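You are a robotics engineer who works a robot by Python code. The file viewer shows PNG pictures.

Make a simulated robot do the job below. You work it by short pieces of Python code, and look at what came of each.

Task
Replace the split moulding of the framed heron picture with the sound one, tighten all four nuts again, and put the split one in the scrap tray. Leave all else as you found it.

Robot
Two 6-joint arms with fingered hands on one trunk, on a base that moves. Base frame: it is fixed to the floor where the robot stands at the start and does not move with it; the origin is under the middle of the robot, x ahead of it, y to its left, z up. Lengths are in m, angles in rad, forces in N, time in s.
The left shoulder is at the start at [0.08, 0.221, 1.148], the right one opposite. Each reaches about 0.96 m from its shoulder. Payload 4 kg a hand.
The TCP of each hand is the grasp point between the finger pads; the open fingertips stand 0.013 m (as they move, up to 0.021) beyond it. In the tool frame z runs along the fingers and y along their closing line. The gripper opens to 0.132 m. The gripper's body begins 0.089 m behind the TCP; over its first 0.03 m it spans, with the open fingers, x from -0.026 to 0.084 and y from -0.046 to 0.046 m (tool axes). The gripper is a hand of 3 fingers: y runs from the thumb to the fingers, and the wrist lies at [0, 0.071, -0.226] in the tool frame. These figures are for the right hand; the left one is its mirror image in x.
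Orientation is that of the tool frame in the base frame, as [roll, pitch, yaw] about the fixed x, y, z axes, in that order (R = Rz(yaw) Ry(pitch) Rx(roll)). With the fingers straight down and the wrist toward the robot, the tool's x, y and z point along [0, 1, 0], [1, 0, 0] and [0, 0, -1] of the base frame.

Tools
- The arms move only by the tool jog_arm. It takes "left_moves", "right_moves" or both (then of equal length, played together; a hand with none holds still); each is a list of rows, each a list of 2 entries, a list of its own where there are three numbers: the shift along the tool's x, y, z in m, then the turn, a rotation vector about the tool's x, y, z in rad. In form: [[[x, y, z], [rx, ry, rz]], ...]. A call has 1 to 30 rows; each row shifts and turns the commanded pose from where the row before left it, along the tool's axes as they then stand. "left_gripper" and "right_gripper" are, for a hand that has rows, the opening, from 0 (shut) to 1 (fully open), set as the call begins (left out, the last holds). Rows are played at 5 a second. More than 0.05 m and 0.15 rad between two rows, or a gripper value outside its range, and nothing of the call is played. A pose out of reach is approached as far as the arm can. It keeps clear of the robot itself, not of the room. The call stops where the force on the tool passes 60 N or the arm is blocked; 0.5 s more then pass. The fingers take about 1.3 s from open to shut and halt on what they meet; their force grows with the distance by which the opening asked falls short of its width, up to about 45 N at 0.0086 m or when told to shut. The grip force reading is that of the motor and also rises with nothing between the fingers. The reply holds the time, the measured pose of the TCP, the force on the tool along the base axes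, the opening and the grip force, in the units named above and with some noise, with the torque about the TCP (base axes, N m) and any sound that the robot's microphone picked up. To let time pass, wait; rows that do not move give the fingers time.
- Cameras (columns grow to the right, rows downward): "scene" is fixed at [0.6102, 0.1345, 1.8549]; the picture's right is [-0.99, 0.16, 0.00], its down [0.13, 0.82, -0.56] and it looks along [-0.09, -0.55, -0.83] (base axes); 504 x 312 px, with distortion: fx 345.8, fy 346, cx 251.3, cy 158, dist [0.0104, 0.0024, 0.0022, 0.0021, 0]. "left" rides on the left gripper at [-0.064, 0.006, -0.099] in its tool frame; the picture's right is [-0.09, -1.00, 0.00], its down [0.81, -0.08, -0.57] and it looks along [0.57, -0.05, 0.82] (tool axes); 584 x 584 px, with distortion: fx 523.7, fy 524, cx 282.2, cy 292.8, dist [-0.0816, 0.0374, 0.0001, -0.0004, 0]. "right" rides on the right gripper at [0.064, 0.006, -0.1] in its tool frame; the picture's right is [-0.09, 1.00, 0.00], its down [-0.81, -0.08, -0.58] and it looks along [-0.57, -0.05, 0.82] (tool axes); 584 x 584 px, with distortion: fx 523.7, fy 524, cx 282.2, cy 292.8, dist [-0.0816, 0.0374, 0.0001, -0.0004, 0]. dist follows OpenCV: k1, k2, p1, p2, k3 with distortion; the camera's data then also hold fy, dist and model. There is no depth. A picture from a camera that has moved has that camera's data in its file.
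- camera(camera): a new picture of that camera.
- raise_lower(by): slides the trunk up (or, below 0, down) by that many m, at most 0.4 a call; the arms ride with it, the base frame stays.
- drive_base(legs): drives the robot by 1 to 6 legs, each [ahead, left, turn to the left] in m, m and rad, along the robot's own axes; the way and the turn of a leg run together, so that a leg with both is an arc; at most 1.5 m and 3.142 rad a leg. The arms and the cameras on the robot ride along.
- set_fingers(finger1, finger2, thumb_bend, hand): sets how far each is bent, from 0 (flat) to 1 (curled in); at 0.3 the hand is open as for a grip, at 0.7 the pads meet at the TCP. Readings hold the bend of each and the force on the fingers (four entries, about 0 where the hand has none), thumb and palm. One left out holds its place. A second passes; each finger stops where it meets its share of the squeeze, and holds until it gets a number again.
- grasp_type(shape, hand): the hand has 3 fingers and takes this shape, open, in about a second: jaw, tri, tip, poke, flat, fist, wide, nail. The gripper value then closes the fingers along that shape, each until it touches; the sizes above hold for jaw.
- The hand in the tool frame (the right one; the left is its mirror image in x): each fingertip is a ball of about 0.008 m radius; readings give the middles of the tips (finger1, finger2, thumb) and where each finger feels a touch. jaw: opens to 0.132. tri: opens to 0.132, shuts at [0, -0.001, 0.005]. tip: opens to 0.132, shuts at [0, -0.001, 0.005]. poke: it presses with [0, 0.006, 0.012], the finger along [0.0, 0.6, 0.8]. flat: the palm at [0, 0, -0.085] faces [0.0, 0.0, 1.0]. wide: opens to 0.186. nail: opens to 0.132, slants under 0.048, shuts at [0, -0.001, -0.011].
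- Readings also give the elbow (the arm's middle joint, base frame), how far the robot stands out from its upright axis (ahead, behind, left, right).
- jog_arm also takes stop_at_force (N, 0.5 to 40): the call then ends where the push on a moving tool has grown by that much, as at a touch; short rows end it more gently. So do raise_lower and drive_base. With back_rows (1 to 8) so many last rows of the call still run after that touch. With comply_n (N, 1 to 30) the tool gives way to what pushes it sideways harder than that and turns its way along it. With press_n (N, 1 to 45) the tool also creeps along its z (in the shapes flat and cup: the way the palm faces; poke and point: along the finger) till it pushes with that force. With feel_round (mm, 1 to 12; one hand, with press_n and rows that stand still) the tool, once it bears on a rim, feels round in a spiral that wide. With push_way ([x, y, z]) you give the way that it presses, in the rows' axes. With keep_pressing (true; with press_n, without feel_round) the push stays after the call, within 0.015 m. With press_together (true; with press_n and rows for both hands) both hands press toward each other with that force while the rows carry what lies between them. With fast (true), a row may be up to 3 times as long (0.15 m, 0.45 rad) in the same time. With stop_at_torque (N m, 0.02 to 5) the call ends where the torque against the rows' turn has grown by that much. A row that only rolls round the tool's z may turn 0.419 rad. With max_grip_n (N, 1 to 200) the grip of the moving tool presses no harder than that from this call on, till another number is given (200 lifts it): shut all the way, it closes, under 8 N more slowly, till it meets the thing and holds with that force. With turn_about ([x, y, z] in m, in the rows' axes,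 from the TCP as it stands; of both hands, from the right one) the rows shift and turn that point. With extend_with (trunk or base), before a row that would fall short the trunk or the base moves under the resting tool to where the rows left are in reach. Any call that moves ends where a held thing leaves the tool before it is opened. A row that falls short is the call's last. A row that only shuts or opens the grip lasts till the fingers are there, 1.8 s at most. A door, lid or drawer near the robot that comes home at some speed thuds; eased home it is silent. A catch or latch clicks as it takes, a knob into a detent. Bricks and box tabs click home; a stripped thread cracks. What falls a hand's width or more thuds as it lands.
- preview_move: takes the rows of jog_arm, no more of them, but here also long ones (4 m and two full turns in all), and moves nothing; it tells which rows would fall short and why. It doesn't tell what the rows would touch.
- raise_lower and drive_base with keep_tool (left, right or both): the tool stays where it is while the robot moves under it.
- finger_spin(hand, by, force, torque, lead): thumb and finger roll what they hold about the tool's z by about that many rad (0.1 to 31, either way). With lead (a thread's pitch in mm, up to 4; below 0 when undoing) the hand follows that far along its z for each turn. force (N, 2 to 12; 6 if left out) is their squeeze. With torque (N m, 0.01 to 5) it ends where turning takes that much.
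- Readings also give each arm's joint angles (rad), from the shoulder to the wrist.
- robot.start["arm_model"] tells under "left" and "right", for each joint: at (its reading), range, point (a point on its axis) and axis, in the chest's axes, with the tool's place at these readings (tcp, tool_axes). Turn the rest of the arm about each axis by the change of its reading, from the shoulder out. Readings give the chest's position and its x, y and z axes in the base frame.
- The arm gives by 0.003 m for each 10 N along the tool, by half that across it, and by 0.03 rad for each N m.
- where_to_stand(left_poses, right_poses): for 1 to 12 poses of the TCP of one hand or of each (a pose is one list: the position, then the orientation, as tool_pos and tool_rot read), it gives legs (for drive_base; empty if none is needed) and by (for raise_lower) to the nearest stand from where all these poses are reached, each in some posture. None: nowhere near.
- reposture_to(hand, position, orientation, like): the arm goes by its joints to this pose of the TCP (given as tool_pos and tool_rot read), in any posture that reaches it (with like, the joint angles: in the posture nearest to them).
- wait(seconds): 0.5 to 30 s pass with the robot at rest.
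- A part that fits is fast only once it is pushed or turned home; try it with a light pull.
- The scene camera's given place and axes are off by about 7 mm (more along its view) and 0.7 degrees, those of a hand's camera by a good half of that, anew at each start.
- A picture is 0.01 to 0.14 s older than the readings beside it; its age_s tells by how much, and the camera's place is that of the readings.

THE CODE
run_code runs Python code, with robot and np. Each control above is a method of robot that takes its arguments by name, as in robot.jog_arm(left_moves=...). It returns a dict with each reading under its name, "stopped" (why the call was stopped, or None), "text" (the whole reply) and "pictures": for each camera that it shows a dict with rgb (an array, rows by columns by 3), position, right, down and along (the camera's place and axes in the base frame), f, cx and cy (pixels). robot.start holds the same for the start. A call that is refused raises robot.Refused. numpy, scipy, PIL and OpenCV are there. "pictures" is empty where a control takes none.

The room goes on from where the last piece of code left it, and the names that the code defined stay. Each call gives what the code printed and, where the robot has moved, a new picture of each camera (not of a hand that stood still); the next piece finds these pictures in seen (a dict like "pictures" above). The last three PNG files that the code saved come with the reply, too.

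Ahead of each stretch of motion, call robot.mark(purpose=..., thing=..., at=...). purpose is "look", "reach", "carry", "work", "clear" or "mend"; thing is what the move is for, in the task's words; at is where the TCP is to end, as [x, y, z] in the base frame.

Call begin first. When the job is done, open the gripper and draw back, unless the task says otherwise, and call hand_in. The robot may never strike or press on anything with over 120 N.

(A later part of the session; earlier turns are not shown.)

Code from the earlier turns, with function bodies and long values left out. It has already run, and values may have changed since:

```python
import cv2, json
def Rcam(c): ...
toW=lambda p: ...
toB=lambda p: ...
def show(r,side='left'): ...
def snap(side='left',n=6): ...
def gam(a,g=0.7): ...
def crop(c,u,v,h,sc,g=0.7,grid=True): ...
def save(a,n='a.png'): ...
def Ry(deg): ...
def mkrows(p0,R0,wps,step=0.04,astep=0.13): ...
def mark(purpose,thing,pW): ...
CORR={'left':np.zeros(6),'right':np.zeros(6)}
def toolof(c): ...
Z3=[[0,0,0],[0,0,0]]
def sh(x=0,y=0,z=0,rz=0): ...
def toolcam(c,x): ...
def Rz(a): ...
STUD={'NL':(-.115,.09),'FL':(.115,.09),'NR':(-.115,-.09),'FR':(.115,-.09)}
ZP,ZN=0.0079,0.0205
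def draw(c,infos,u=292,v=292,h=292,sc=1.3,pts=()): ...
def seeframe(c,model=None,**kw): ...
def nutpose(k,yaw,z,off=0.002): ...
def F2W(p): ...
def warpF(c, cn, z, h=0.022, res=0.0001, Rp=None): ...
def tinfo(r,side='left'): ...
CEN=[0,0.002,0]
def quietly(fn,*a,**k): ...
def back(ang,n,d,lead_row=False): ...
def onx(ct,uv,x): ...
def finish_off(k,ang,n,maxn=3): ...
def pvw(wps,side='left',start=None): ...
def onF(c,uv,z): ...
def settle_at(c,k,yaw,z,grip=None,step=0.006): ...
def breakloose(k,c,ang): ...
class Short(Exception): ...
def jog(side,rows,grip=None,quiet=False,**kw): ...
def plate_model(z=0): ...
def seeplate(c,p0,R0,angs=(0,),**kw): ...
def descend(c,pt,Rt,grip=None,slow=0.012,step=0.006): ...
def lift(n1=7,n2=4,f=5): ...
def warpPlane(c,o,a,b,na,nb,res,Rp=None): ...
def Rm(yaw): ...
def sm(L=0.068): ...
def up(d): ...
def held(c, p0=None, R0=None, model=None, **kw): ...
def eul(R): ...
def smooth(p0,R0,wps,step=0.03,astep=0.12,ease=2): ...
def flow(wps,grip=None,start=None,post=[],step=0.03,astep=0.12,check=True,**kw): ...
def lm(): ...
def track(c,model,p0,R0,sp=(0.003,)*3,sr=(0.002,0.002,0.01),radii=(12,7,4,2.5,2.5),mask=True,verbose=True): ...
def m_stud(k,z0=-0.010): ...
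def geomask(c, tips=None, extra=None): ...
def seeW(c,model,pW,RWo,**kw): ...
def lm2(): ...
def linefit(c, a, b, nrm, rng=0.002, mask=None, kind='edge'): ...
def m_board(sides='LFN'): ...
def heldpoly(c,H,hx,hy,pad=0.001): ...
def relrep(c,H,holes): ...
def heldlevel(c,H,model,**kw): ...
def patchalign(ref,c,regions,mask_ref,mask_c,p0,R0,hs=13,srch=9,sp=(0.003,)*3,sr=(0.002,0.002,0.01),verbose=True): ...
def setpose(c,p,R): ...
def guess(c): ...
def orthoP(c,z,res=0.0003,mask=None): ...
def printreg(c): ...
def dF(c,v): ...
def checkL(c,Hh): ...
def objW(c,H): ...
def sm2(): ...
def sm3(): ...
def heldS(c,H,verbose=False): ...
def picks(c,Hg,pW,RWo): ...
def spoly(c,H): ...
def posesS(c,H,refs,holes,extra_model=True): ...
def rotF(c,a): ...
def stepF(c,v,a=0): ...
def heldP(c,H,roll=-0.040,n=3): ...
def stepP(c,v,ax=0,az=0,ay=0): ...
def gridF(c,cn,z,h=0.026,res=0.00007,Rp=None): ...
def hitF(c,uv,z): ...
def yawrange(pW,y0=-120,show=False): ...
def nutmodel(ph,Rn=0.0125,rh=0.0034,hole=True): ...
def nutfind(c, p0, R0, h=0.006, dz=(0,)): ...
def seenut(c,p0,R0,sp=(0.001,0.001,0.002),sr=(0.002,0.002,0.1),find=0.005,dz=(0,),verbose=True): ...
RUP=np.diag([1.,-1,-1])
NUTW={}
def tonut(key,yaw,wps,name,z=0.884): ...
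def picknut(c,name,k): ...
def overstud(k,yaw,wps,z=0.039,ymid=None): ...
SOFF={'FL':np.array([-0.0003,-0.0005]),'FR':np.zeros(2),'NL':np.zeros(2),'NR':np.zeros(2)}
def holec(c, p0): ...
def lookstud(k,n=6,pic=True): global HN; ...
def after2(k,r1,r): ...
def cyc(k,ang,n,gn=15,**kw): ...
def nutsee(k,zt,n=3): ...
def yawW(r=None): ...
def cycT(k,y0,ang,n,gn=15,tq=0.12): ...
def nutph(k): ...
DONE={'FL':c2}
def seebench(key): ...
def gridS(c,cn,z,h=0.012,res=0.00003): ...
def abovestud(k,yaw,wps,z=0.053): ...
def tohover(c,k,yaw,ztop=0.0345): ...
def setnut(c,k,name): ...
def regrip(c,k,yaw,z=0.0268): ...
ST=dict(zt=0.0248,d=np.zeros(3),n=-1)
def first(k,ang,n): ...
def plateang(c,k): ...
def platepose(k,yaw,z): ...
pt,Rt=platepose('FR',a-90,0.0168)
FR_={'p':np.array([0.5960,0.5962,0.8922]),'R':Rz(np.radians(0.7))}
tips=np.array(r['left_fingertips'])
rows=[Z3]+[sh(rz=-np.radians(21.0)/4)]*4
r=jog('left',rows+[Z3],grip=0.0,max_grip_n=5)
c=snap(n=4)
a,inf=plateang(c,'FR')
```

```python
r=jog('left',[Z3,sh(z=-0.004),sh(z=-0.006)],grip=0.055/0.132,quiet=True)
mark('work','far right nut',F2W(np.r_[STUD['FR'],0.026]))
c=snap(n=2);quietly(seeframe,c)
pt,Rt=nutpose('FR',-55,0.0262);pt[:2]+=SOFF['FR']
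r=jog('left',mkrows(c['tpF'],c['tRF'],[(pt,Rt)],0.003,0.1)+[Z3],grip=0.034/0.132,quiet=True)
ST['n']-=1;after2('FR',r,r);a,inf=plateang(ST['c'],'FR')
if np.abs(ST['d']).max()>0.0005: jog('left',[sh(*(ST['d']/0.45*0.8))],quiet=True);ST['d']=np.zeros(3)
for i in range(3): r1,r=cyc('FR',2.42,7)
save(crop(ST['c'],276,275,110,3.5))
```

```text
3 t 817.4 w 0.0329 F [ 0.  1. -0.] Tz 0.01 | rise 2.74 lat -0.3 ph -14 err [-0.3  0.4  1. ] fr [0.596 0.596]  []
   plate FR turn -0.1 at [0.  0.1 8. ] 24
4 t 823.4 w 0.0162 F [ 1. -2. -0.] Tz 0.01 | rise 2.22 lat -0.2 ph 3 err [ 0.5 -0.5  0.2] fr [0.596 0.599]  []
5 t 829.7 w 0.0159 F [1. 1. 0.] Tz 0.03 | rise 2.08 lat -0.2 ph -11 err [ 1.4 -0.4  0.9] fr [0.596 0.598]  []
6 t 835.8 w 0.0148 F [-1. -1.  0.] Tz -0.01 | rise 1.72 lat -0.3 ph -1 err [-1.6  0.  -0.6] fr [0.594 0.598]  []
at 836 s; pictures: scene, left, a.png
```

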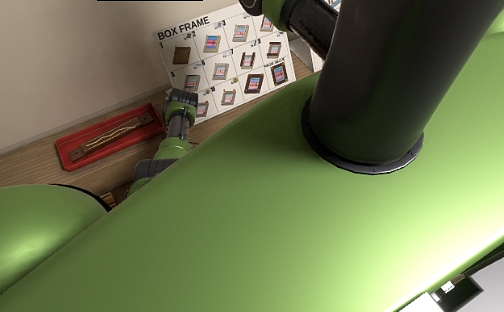

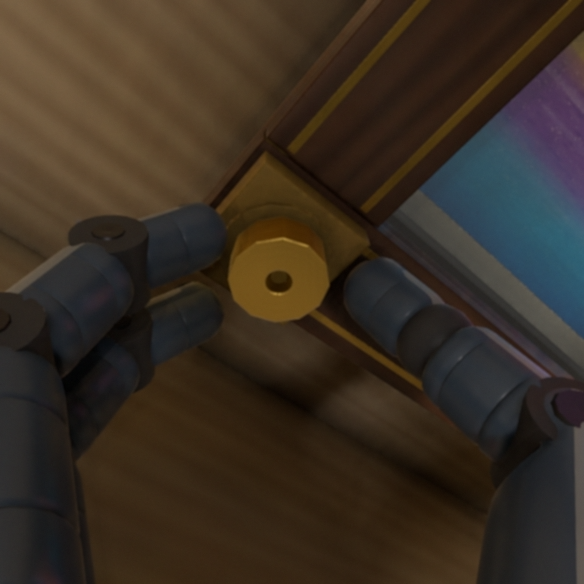

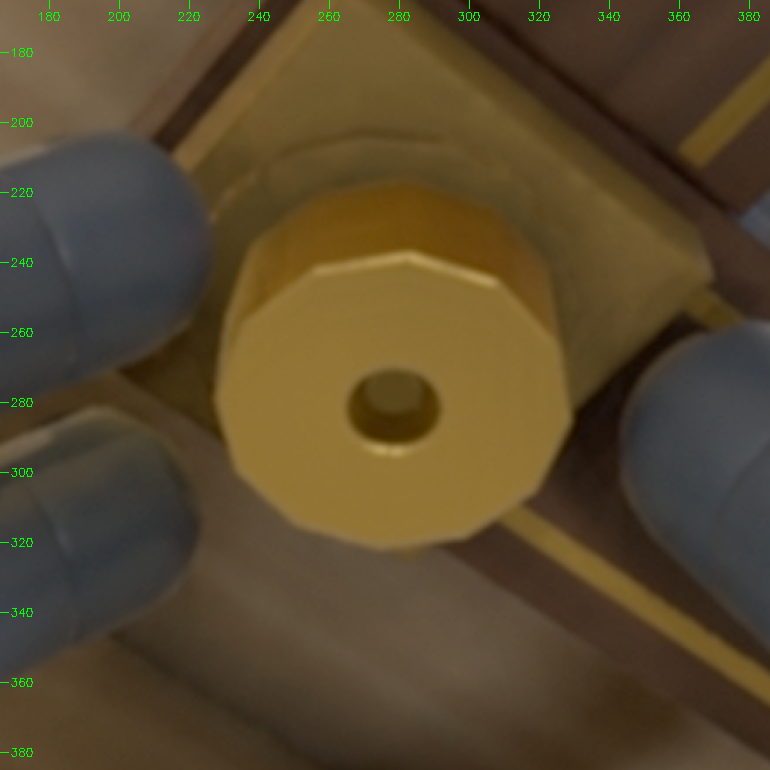

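```python
_after2=after2
def after2(k,r1,r):
    global FR_
    _after2(k,r1,r);c=ST['c'];tR=toolof(c)[1];Rw=tR@c['fR'];y=np.arctan2(Rw[1,0],Rw[0,0]);y0=np.arctan2(FR_['R'][1,0],FR_['R'][0,0])
    if (np.abs(c['inf']['e'])<0.5).sum()>35:
        Rn=Rz(0.6*y0+0.4*y);S=np.r_[STUD[k],0];sW=0.5*(c['Wp']+Rw@S)+0.5*F2W(S);FR_={'p':sW-Rn@S,'R':Rn}
for i in range(2): r1,r=cyc('FR',2.42,7)
for i in range(5):
    if cycT('FR',-55,2.42,8): break
print(FR_['p'],eul(FR_['R']))
c=snap(n=3);save(crop(c,276,275,110,3.5))
```

```text
7 t 841.7 w 0.0151 F [ 2. -3. -0.] Tz 0.04 | rise 1.40 lat -0.3 ph -9 err [ 1.4 -2.2 -0.4] fr [0.594 0.6  ]  []
8 t 847.6 w 0.0158 F [-2.  2.  0.] Tz 0.0 | rise 0.90 lat -0.2 ph -14 err [ 0.4  0.2 -0.3] fr [0.595 0.599]  []
9 t 854.1 w 0.016 F [ 2. -4.  0.] Tz 0.0 | rise 0.50 lat -0.3 ph -9 err [ 0.1  0.3 -0.2] fr [0.594 0.597]  []
10 t 860.6 w 0.0158 F [-0. -3.  0.] Tz 0.07 | rise 0.30 lat -0.2 ph 13 err [-0.6 -0.  -0.2] fr [0.595 0.6  ]  []
left t 864.0 W [0.715  0.5094 0.9177] yaw 174.5 F [ 1.8 -1.2 -0.4] w 0.0164 g 14.7 stop stopped in row 9 (left hand): the torque grew by the amount asked; the comm
torque stop at yaw -185.5 Tz 0.05 F [ 1.8 -1.2 -0.4] w 0.0164
stopped in row 9 (left hand): the torque grew by the amount asked; the commanded pose is now the measured one
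[0.5948 0.5988 0.892 ] [0.  0.  1.3]
at 864 s; pictures: scene, left, a.png
```

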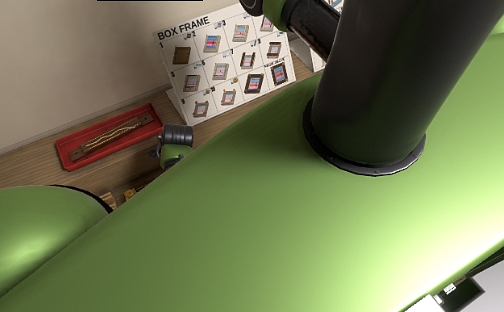

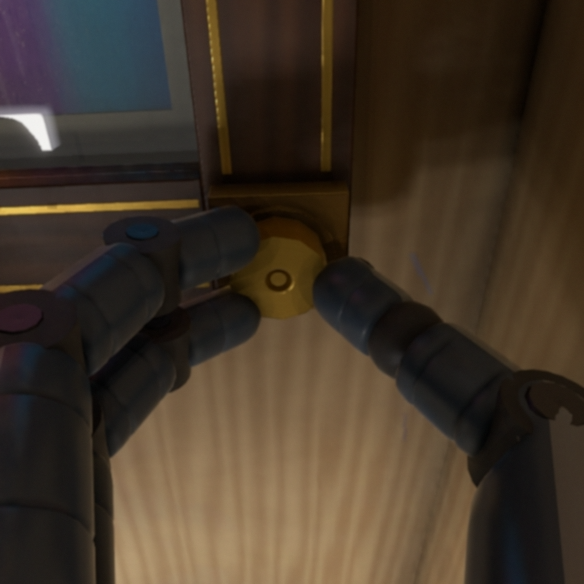

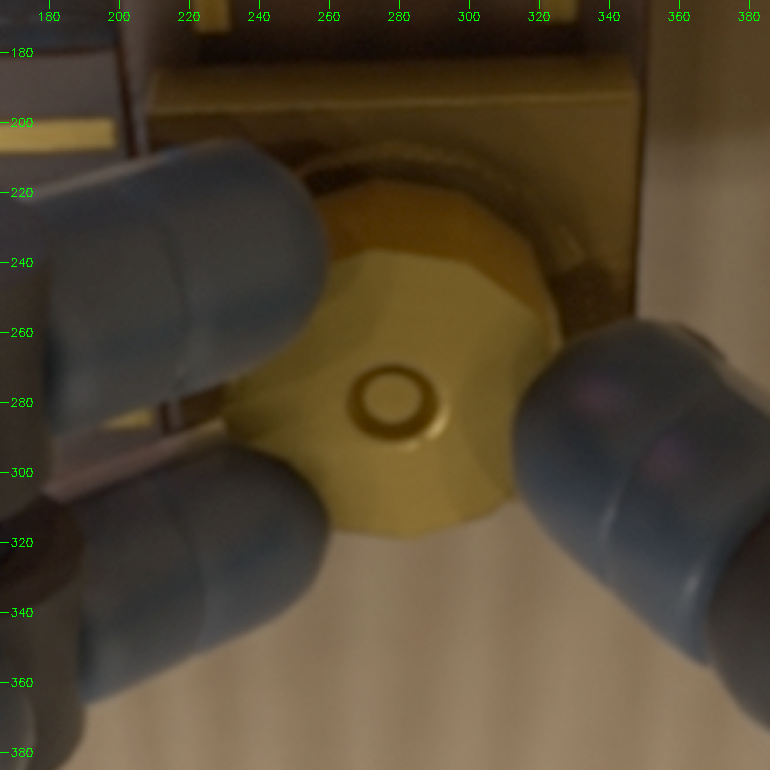

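```python
def tq(n=6):
    return np.mean([robot.camera(camera='left').get('left_ft_torque',[0,0,np.nan])[2] for i in range(1)])
def tighten(k,ymin,target=0.27):
    c0=nutph(k)
    r=jog('left',[Z3]+[sh(rz=0.08)]*4+[Z3]*2,grip=0.0,max_grip_n=200,turn_about=CEN,stop_at_torque=0.36);tinfo(r)
    c=nutph(k);T=r['left_ft_torque'][2]
    for i in range(3):
        if T>=target-0.005 or r['stopped']: break
        a=min(max((target+0.005-T)/0.19,0.1),0.4,np.radians(yawW()-ymin))
        if a<0.05: print('no range left');break
        n=int(np.ceil(a/0.08));r=jog('left',[sh(rz=a/n)]*n+[Z3]*2,turn_about=CEN,stop_at_torque=0.16);tinfo(r);T=r['left_ft_torque'][2]
        c=nutph(k)
    save(np.hstack([warpF(x,STUD[k],ZN,h=0.028,res=0.00008) for x in(c0,c)]));return r
r=back(-1.1,3,np.zeros(3),lead_row=True);after2('FR',r,r)
if np.abs(ST['d']).max()>0.0003: jog('left',[sh(*(ST['d']/0.45*0.8))],quiet=True)
r=tighten('FR',-192)
```

```text
11 t 866.2 w 0.0298 F [-0. -0. -1.] Tz -0.01 | rise 0.32 lat -0.4 ph -3 err [ 0.4 -0.8 -0.1] fr [0.596 0.599]  []
   rise 0.30 lat -0.3 phase 3 tcp [ 0.1147 -0.0876  0.0263] frame [0.5965 0.5993 0.8904] yaw 1.00
left t 870.1 W [0.7139 0.5123 0.9216] yaw -139.9 F [ 0.8 -0.7  2.8] w 0.0157 g 45.1 stop None
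    tips [[-0.0128, 0.0131, 0.0046], [0.012, 0.0132, 0.0038], [-0.0003, -0.0086, 0.0006]] F [17.2, 30.8, 0.0, 0.0, 36.9, 0.1] touch [[-0.0073, 0.0113, 0.0112], [0.0082, 0.0105, 0.0095], [-0.0015, -0.0107, 0.0104]] T [-0.04 -0.03  0.26]
   rise 0.12 lat -0.6 phase -9 tcp [ 0.1158 -0.0877  0.0283] frame [0.5958 0.5973 0.8916] yaw 1.13
left t 871.0 W [0.714  0.5122 0.9216] yaw -145.3 F [ 0.4 -0.5  3.2] w 0.0157 g 45.4 stop None
    tips [[-0.0128, 0.0131, 0.0046], [0.012, 0.0132, 0.0038], [-0.0003, -0.0086, 0.0006]] F [17.4, 30.9, 0.0, 0.0, 36.4, 0.0] touch [[-0.0067, 0.0109, 0.0115], [0.0073, 0.0112, 0.01], [-0.0017, -0.01, 0.0089]] T [-0.03 -0.01  0.29]
   rise 0.02 lat -0.4 phase -14 tcp [ 0.1158 -0.0877  0.0283] frame [0.5976 0.5992 0.8919] yaw 1.10
at 871 s; pictures: scene, left, a.png
```

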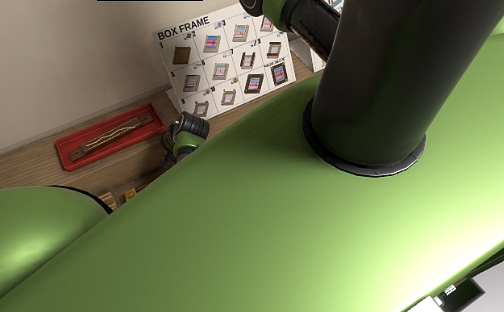

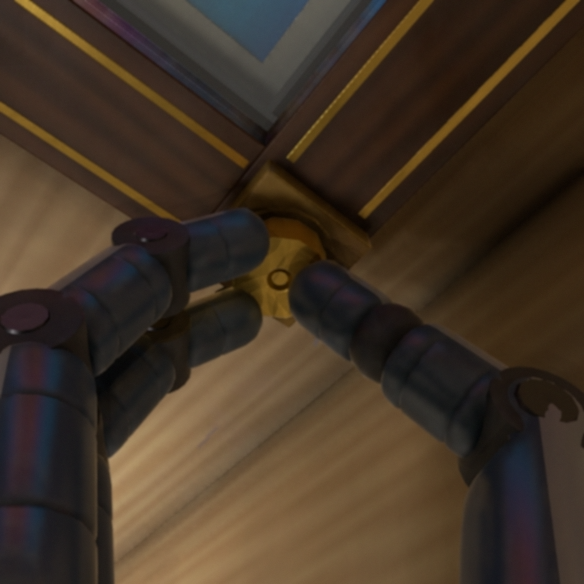

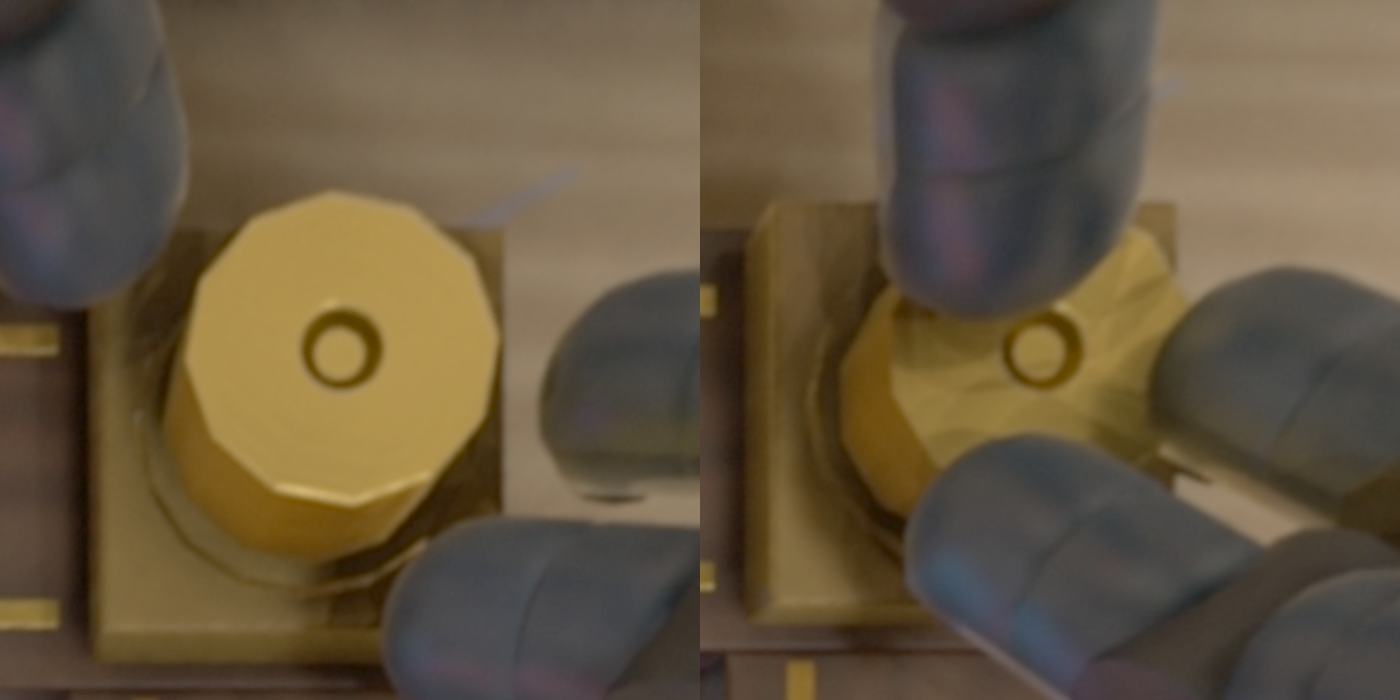

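```python
ims=[]
an=np.linspace(0,2*np.pi,60);zone=np.c_[-0.095+0.31*np.cos(an),0.492+0.31*np.sin(an),0*an]
for k in ('left','right'):
    c=robot.start['pictures'][k];o=np.ascontiguousarray(gam(c['rgb'],0.8));Rc=Rcam(c);print(k,toW(c['position']),toW(c['along']))
    for q in zone:
        X=Rc.T@(toB(q)-c['position'])
        if X[2]>0.05: cv2.circle(o,(int(c['cx']+c['f']*X[0]/X[2]),int(c['cy']+c['f']*X[1]/X[2])),2,(255,0,0),-1)
    ims.append(o)
save(np.hstack(ims));save(cv2.resize(robot.start['pictures']['scene']['rgb'],None,fx=2,fy=2,interpolation=cv2.INTER_CUBIC),'b.png')
print(r['robot x, y, heading'],r['stands out'])
```

```text
left [0.0915 0.6988 0.6754] [-0.4187  0.5214 -0.7436]
right [0.2339 0.2024 1.2897] [ 0.5185 -0.2507 -0.8175]
[0.5122, 0.0479, -1.208] [0.637, 0.29, 0.318, 0.296]
at 871 s; pictures: a.png, b.png
```

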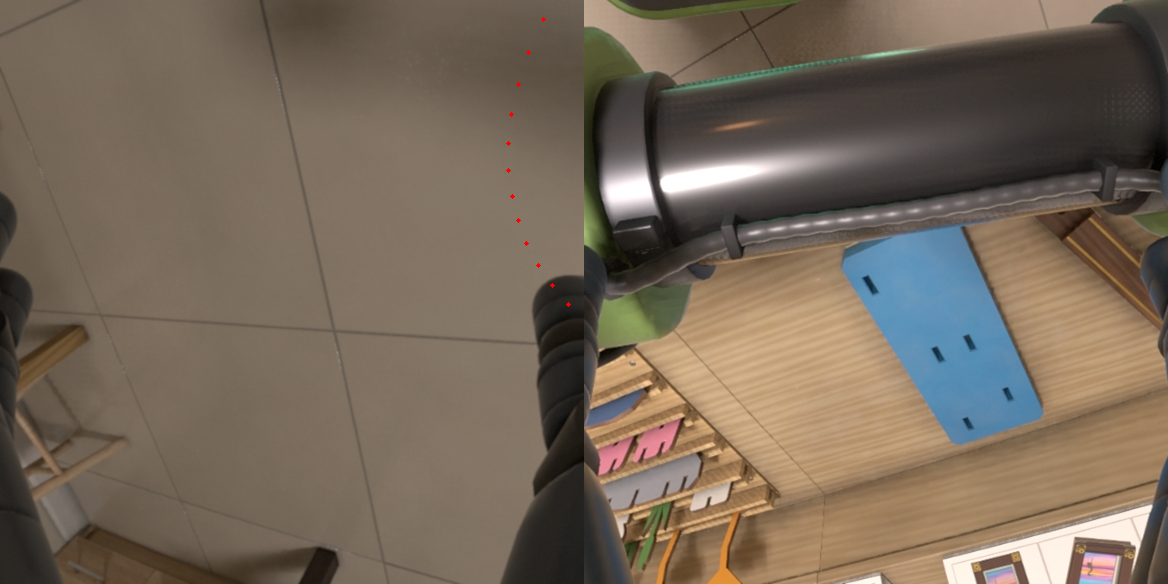

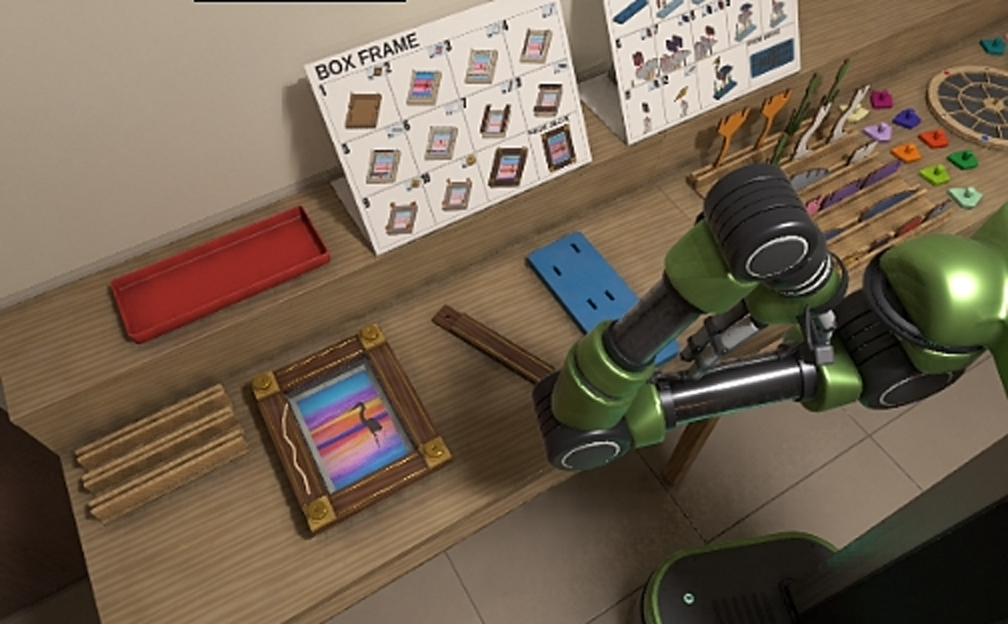

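```python
mark('clear','far right nut',F2W(np.r_[STUD['FR'],0.055]))
r=jog('left',[Z3,sh(z=-0.008),sh(z=-0.02)],grip=0.033/0.132,quiet=True)
DONE['FR']=snap(n=3)
mark('reach','near right nut',np.r_[NUTW['nNR'][:2],0.864])
r=robot.drive_base(legs=[[-0.23,0,0]]);show(r);print(r['robot x, y, heading'],r['chest position'],r['stopped'])
for z in (0.90,0.864): print(z,yawrange(np.r_[NUTW['nNR'][:2],z],y0=-150))
for z in (0.053,0.039,0.028,0.0255): print(z,yawrange(F2W(np.r_[STUD['NR'],z]),y0=-130))
save(crop(DONE['FR'],276,240,110,3.5),'b.png')
```

```text
left t 875.5 W [0.4834 0.5118 0.9467] yaw -145.89 z [-0.0055  0.0071 -1.    ] F [-0.4  0.3 -0.3] w 0.0318 g 0.1 stop None
[0.4278, 0.2651, -1.203] [0.4332, 0.2594, 1.5155] None
0.9 [-213, -93]
0.864 [-213, -116]
0.053 [-199, -67]
0.039 [-199, 36]
0.028 [-199, 36]
0.0255 [-199, 36]
at 875 s; pictures: scene, right, left, b.png
```

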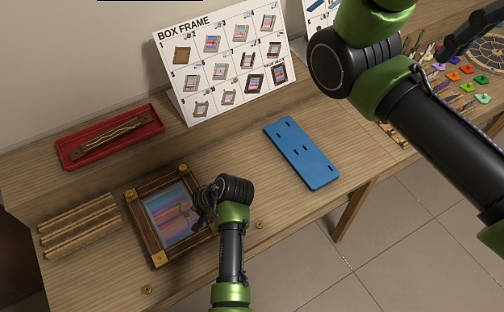

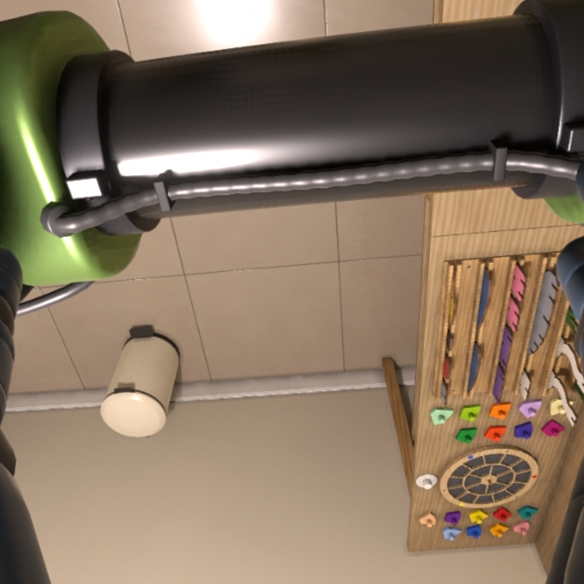

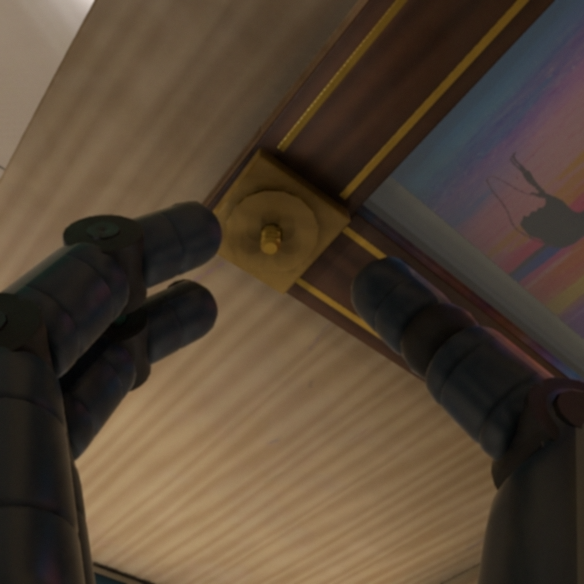

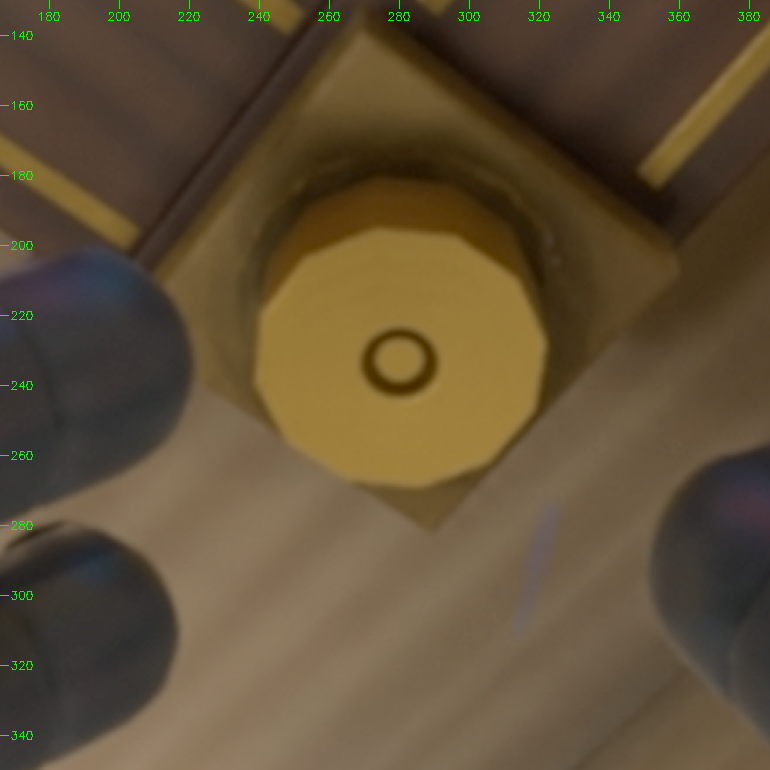

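```python
c=snap(n=10);p,R,inf=seeframe(c,radii=(25,15,8,4,2.5,2.5));a,infp=plateang(c,'NR');cNR=c
save(np.hstack([gridS(c,STUD['NR'],0.020),gridS(c,STUD['NR'],0.0099)]),'a.png');save(draw(c,[inf,infp],sc=1.4),'b.png')
```

```text
track n 46 / 79 inl 44 med 0.09 dx [ 2.8 -2.2  1.2 -0.1  0.  -1.3] sd [0.3 0.6 0.9 2.  2.  4.1]
  frame in W [0.5981 0.5969 0.8926] yaw 1.22 | tcp in frame [-0.1159 -0.0815  0.054 ] yaw -147.07
   plate NR turn 1.0 at [0.1 0.7 7.9] 33
at 875 s; pictures: a.png, b.png
```

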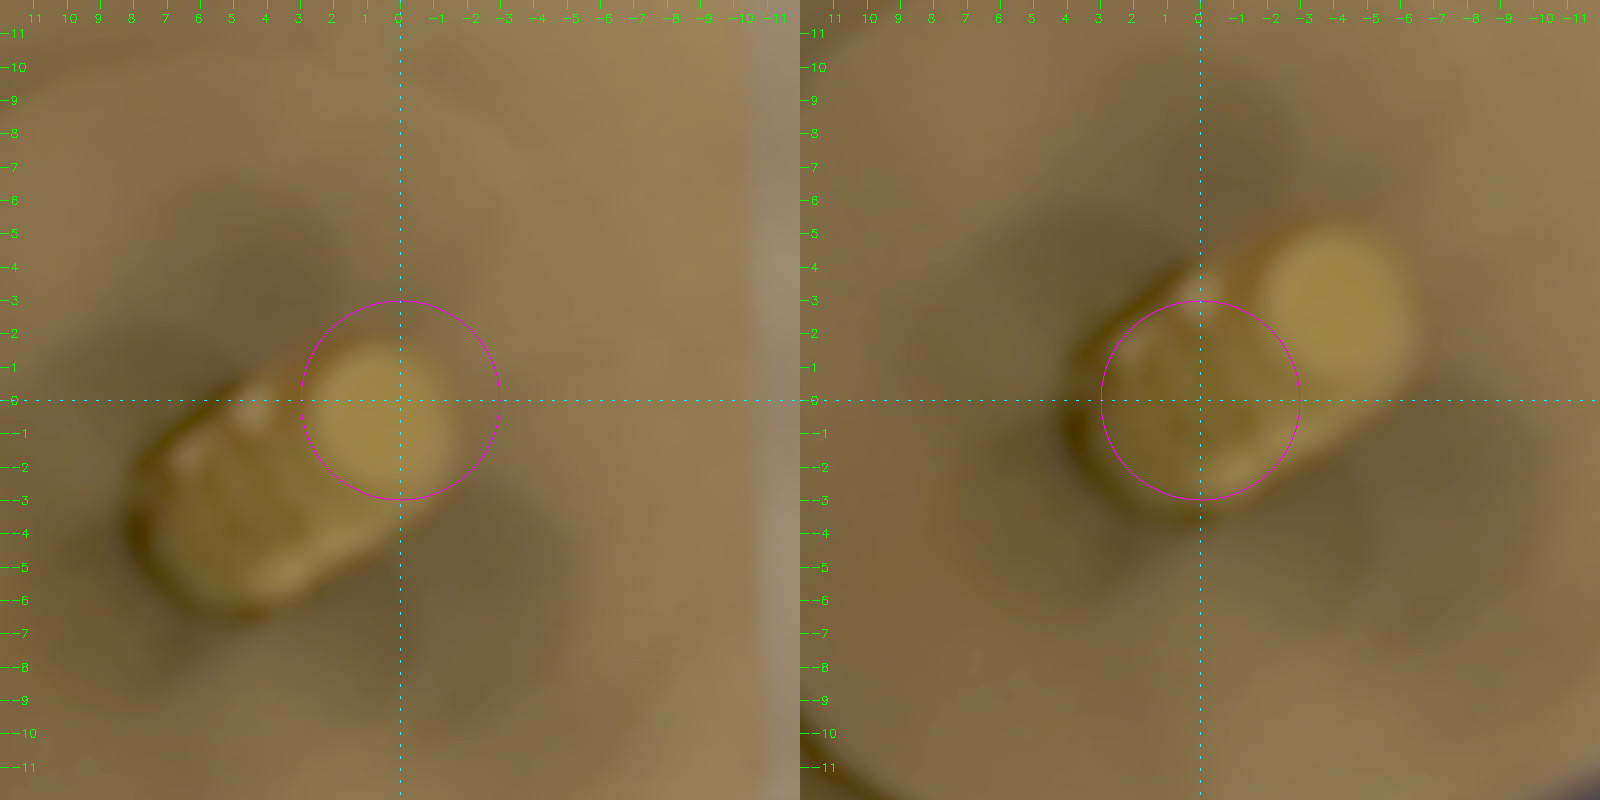

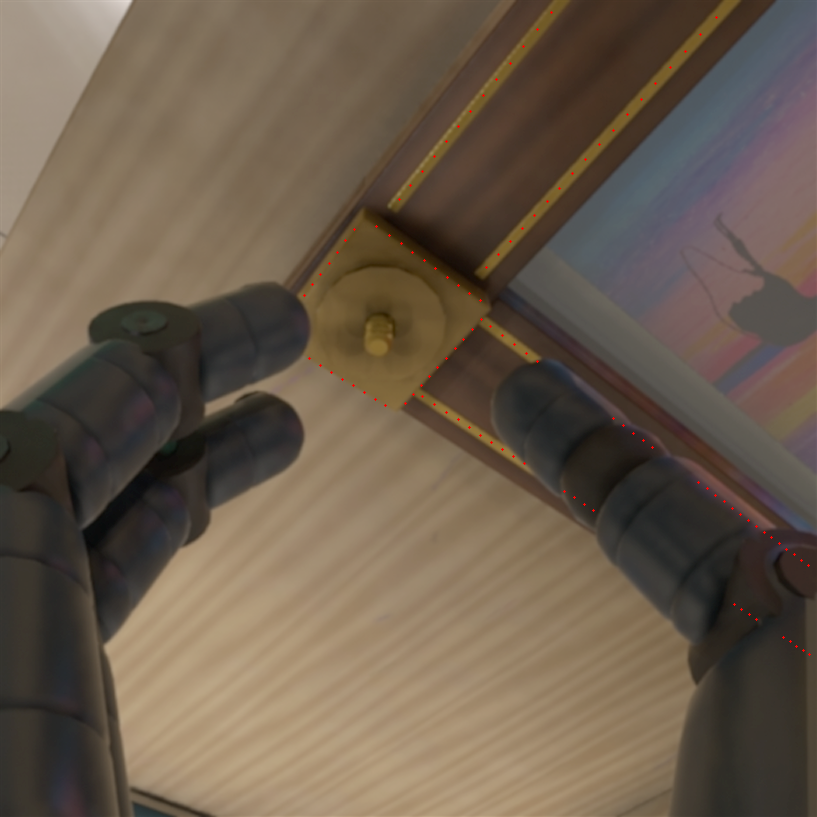

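```python
SOFF['NR']=np.array([-0.0002,0.00015])
FR_={'p':np.array([0.5980,0.5970,0.8922]),'R':Rz(np.radians(1.2))}
c=tonut('nNR',-146,[([0.468,0.455,0.942],Ry(-146))],'near right nut')
```

```text
left t 877.9 W [0.4435 0.3865 0.8836] yaw -145.7 F [-0.8 -0.5 -0.3] w 0.0318 g 0.0 stop None
   nut top in tool [ 1.68  2.69 22.  ] axis [0.003 0.004 1.   ] score 24.9/52
   nut in W [0.4432 0.3849 0.8602]
at 878 s; pictures: scene, left, a.png
```

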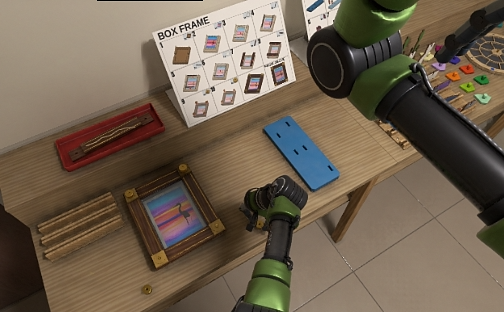

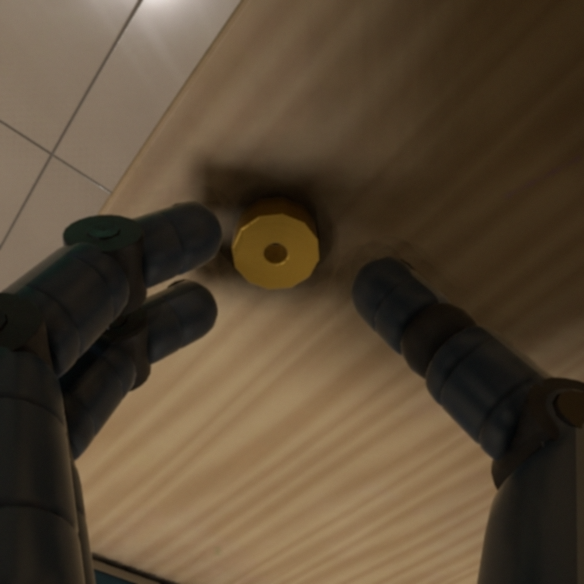

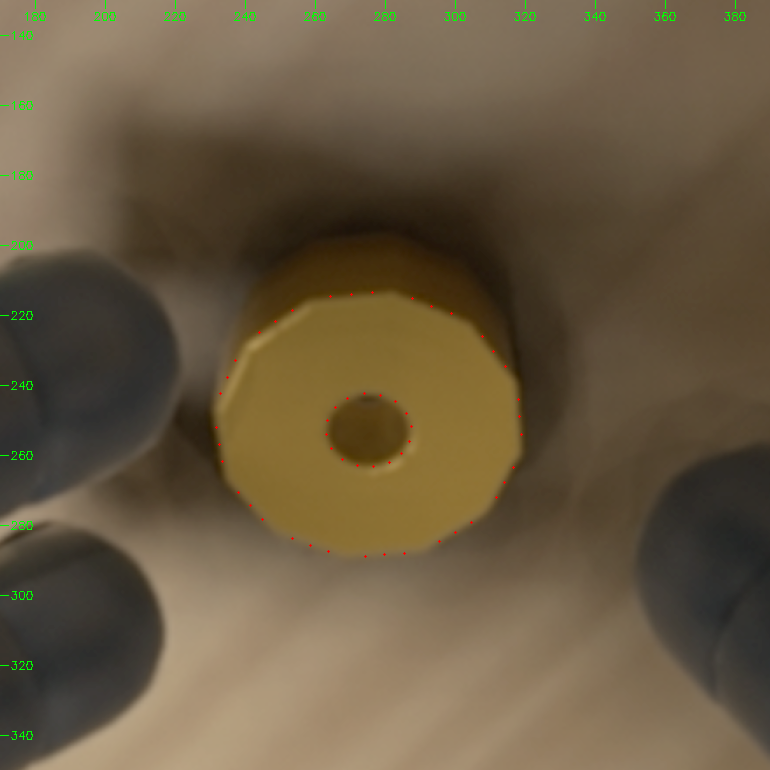

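```python
def picknut(c,name,k):
    e=c['np']-np.array([0,0.0018,0.0030]);dn=-c['nup']
    d=e-dn*0.003
    rows=[sh(*(d*f)) for f in (0.4,0.35,0.25)]+[sh(*(dn*0.001))]*7
    r=jog('left',rows,stop_at_force=2.5);tinfo(r)
    r=jog('left',[sh(z=0.0006)],grip=0.0,max_grip_n=9);tinfo(r)
    mark('carry',name,F2W(np.r_[STUD[k],0.028]))
    r=jog('left',[sh(z=-0.003),sh(z=-0.006),sh(z=-0.008),Z3]);tinfo(r)
    c=snap(n=4);p,R,inf=seenut(c,[0,0.0018,0.0025],RUP,sr=(0.1,0.1,0.1),find=0.003);save(draw(c,[inf],276,288,110,3.5),'b.png');return p,R
HN=picknut(c,'near right nut','NR')
c=abovestud('NR',-76,[([0.448,0.40,0.93],Ry(-142)),([0.465,0.455,0.95],Ry(-112))],z=0.052)
```

```text
left t 880.4 W [0.4449 0.382  0.8642] yaw -145.7 F [-0.5  0.6  0.3] w 0.0317 g 0.0 stop stopped in row 10 (left hand): the force on the tool changed by as much as 
    tips [[-0.0125, 0.0247, 0.0048], [0.0117, 0.0241, 0.0045], [-0.0001, -0.0253, 0.0048]] F [0.0, 0.4, 0.1, 0.0, 0.3, 0.0] touch [None, [0.013, 0.0242, 0.0153], None] T [ 0.01 -0.01  0.02]
left t 881.3 W [0.4449 0.3833 0.8651] yaw -145.9 F [0.3 0.1 2.1] w 0.0126 g 6.1 stop None
    tips [[-0.0118, 0.0175, 0.0063], [0.0114, 0.0158, 0.006], [-0.0001, -0.0178, 0.0045]] F [1.2, 1.7, 0.0, 0.0, 4.6, 0.1] touch [[-0.0087, 0.0122, 0.0062], [0.007, 0.0121, 0.0062], [0.0004, -0.0141, 0.009]] T [ 0.03 -0.03  0.  ]
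left t 882.4 W [0.4451 0.3826 0.8805] yaw -145.8 F [-0.8  0.8 -0.7] w 0.0161 g 9.2 stop None
    tips [[-0.0119, 0.0171, 0.0052], [0.0122, 0.0148, 0.005], [0.0008, -0.016, 0.0035]] F [6.0, 4.3, 0.0, 0.0, 8.6, 0.0] touch [[-0.0093, 0.013, 0.0051], [0.0056, 0.0122, 0.0051], [-0.001, -0.009, 0.0042]] T [ 0.    0.01 -0.01]
   nut top in tool [-2.09  3.23  2.82] axis [-0.005 -0.023  1.   ] score 21.9/41
left t 885.4 W [0.4831 0.5058 0.9473] yaw -75.0 F [0.5 0.7 0. ] w 0.0161 g 9.2 stop None
  track n 164 / 170 inl 160 med 0.11 dx [-3.5  1.6 -0.   0.7 -0.   2.2] sd [0.2 0.1 0.3 1.7 1.7 1.6]
  frame in W [0.5945 0.5985 0.8922] yaw 1.32 | tcp in frame [-0.1151 -0.0882  0.0531] yaw -76.36
   nut in tool [-2.05  3.26  2.82] r 3.23 | top rel. true stud [-1.13 -2.06 50.36]
at 885 s; pictures: scene, left, b.png, a.png
```

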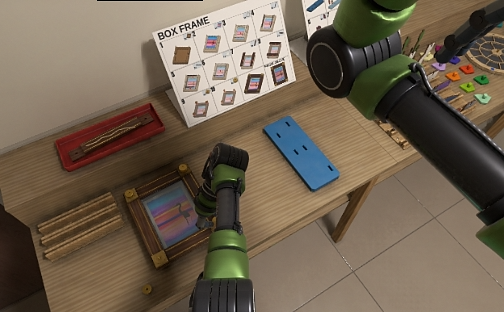

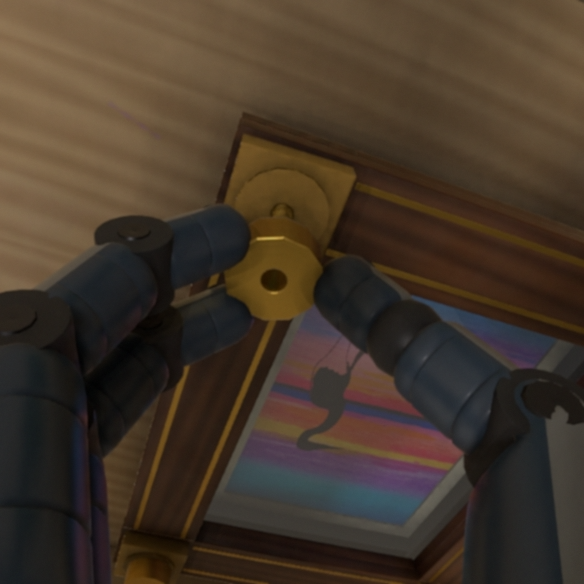

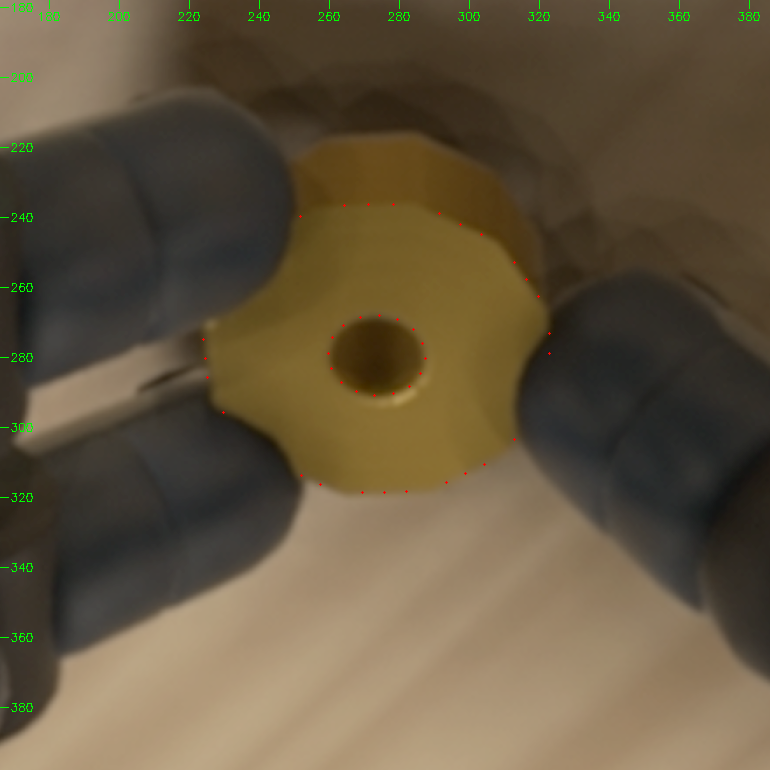

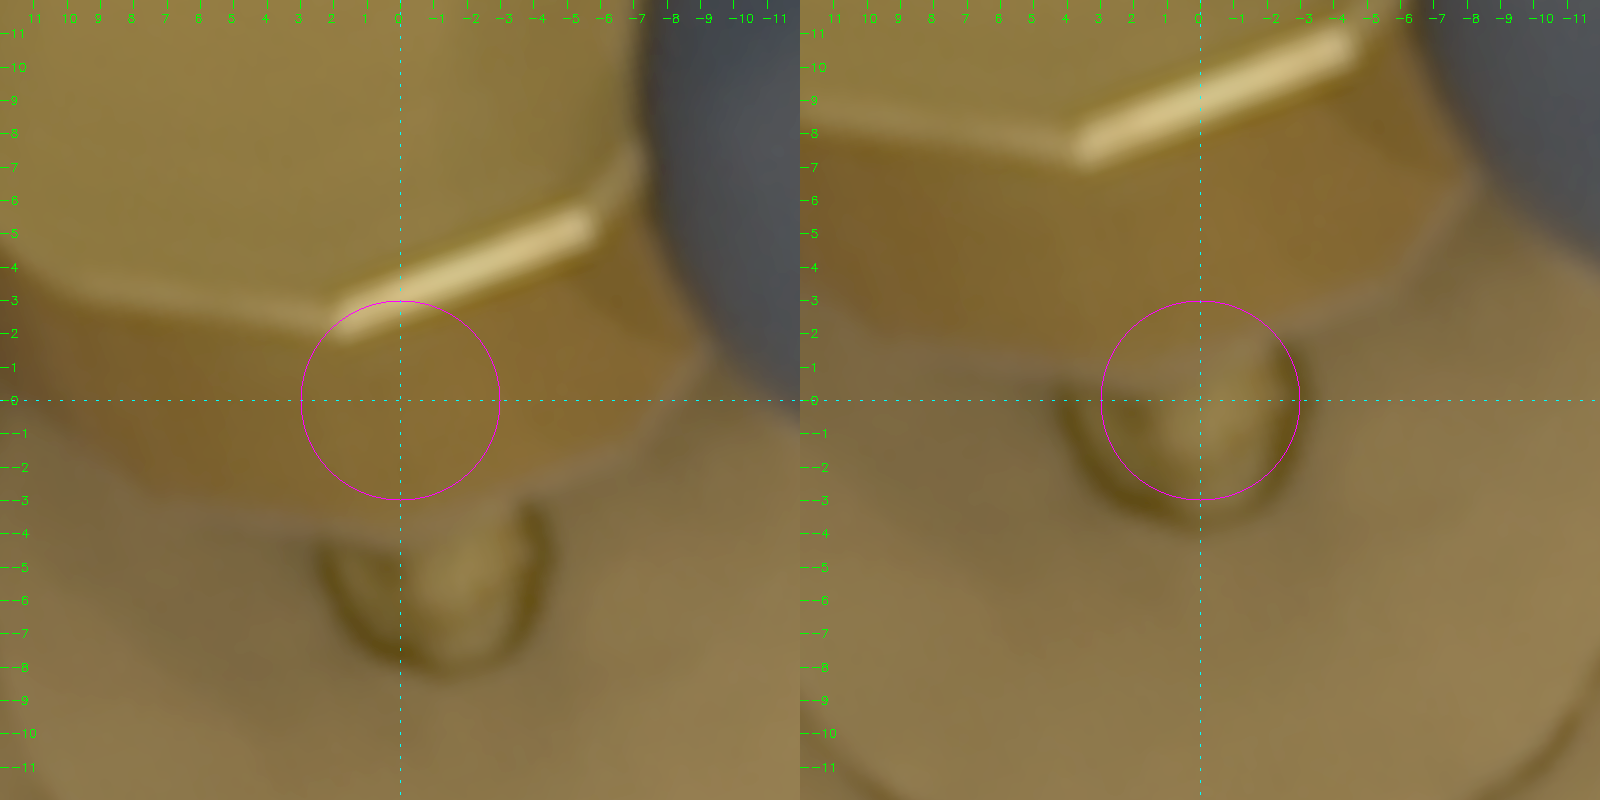

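```python
SOFF['NR']=np.array([-0.00025,0.0004])
FR_={'p':np.array([0.5955,0.5980,0.8922]),'R':Rz(np.radians(1.3))}
def setnut2(c,k,name,yaw):
    Rt=Ry(yaw);bot=-HN[1][:,2]*0.0105;bot[2]=0
    pt=np.r_[STUD[k]+SOFF[k],0.0335]-Rt@(HN[0]+bot)
    rows=mkrows(c['tpF'],c['tRF'],[(pt+[0,0,0.003],Rt,0.007),(pt,Rt,0.0015)],0.006,0.13)
    t=robot.preview_move(left_moves=rows+[sh(z=0.01)])['text'].split('\n')[0]
    if 'every row' not in t: print(t);raise Short('preview')
    jog('left',rows+[Z3,Z3],quiet=True);c=lookstud(k,pic=False)
    mark('work',name,F2W(np.r_[STUD[k],0.026]))
    for i in range(2):
        e=np.r_[STUD[k]+SOFF[k]-(c['ntop']+c['tRF']@bot)[:2],0];print('   bottom hole error',(-e*1000).round(2))
        if np.linalg.norm(e)<0.0005: break
        jog('left',[stepF(c,e*0.9+[0,0,-0.0005]),Z3,Z3],quiet=True);c=lookstud(k,pic=False)
    e=np.r_[STUD[k]+SOFF[k]-(c['ntop']+c['tRF']@bot)[:2],0]
    n=int(np.ceil((c['ntop'][2]-0.024)/0.0009))
    r=jog('left',[stepF(c,e*0.5+[0,0,-0.0005])]+[stepF(c,[0,0,-0.0009])]*n,stop_at_force=2.2);tinfo(r)
    return lookstud(k)
c=setnut2(c,'NR','near right nut',-72)
```

```text
track n 111 / 121 inl 109 med 0.11 dx [-0.8 -0.4  1.4  0.7  0.2 -0.7] sd [0.2 0.1 0.3 1.7 1.8 1.7]
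  frame in W [0.5947 0.5975 0.8936] yaw 1.26 | tcp in frame [-0.1134 -0.0859  0.0357] yaw -71.97
   nut in tool [-1.81  2.74  2.82] r 3.18 | top rel. true stud [ 0.98  0.54 32.88]
   bottom hole error [ 0.85  0.76 -0.  ]
  track n 112 / 119 inl 110 med 0.1 dx [ 0.  -0.3  0.   0.6  0.3 -0.9] sd [0.2 0.1 0.3 1.7 1.8 1.6]
  frame in W [0.5955 0.5977 0.8922] yaw 1.25 | tcp in frame [-0.1143 -0.0865  0.036 ] yaw -71.94
   nut in tool [-1.81  2.73  2.82] r 3.18 | top rel. true stud [ 0.09 -0.11 33.21]
   bottom hole error [-0.04  0.1  -0.  ]
left t 889.9 W [0.4848 0.506  0.9241] yaw -70.8 F [-1.6  0.6  1.4] w 0.0113 g 6.9 stop stopped in row 9 (left hand): the force on the tool changed by as much as w
    tips [[-0.0119, 0.014, 0.005], [0.0122, 0.0123, 0.0057], [-0.0008, -0.0112, 0.0035]] F [3.1, 2.1, 0.0, 0.1, 5.7, 0.0] touch [[-0.0081, 0.0115, 0.0088], [0.0071, 0.0096, 0.0137], [-0.0001, -0.0092, 0.0046]] T [-0.04  0.05  0.  ]
  track n 95 / 105 inl 93 med 0.09 dx [-0.2 -0.2 -0.7  0.1 -0.  -1.1] sd [0.4 0.2 0.7 1.9 2.  1.7]
  frame in W [0.5954 0.5978 0.8915] yaw 1.24 | tcp in frame [-0.1144 -0.0878  0.0308] yaw -71.97
   nut in tool [-1.15  3.41  2.82] r 2.49 | top rel. true stud [ 0.84 -1.76 27.94]
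at 890 s; pictures: scene, left, a.png
```

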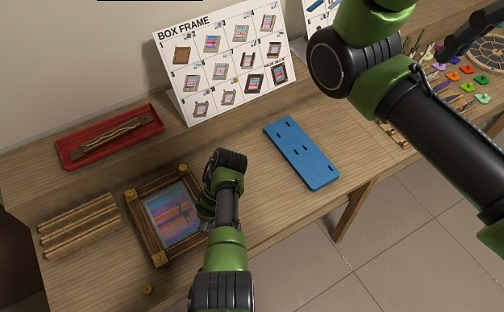

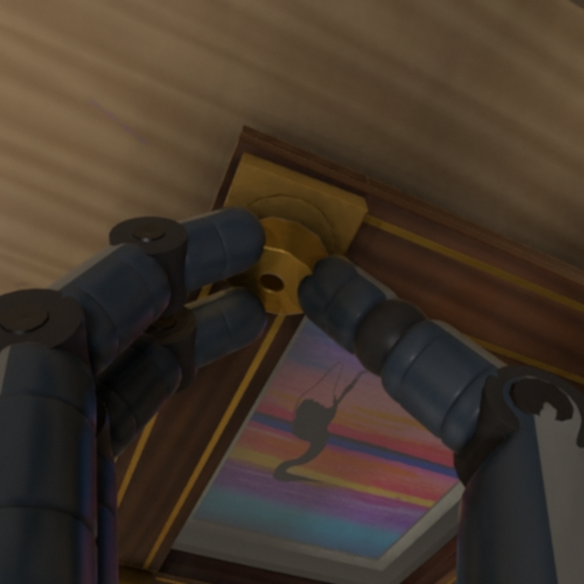

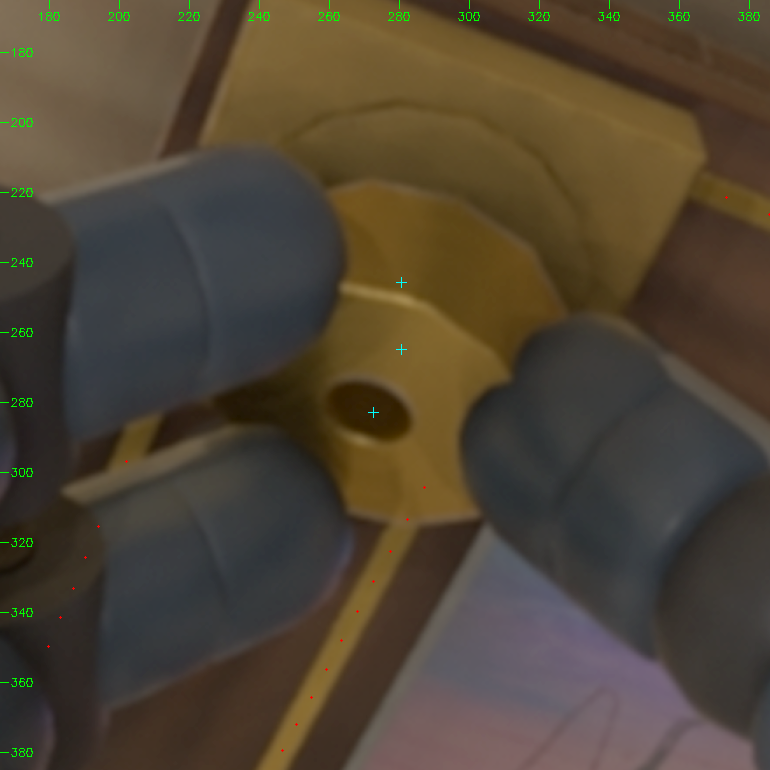

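```python
c=snap(n=12);p,R,inf=seeframe(c);ct=toolcam(c,CORR['left'])
save(crop(c,276,270,65,7),'b.png')
print('stud tip in tool',((p+R@np.r_[STUD['NR']+SOFF['NR'],0.0195])*1000).round(2))
```

```text
track n 96 / 105 inl 94 med 0.08 dx [-0.2 -0.2 -0.5  0.  -0.1 -1. ] sd [0.3 0.2 0.6 1.9 1.9 1.7]
  frame in W [0.5953 0.5977 0.8917] yaw 1.24 | tcp in frame [-0.1143 -0.0877  0.0305] yaw -71.97
stud tip in tool [-1.55  1.5  11.  ]
at 890 s; pictures: b.png
```

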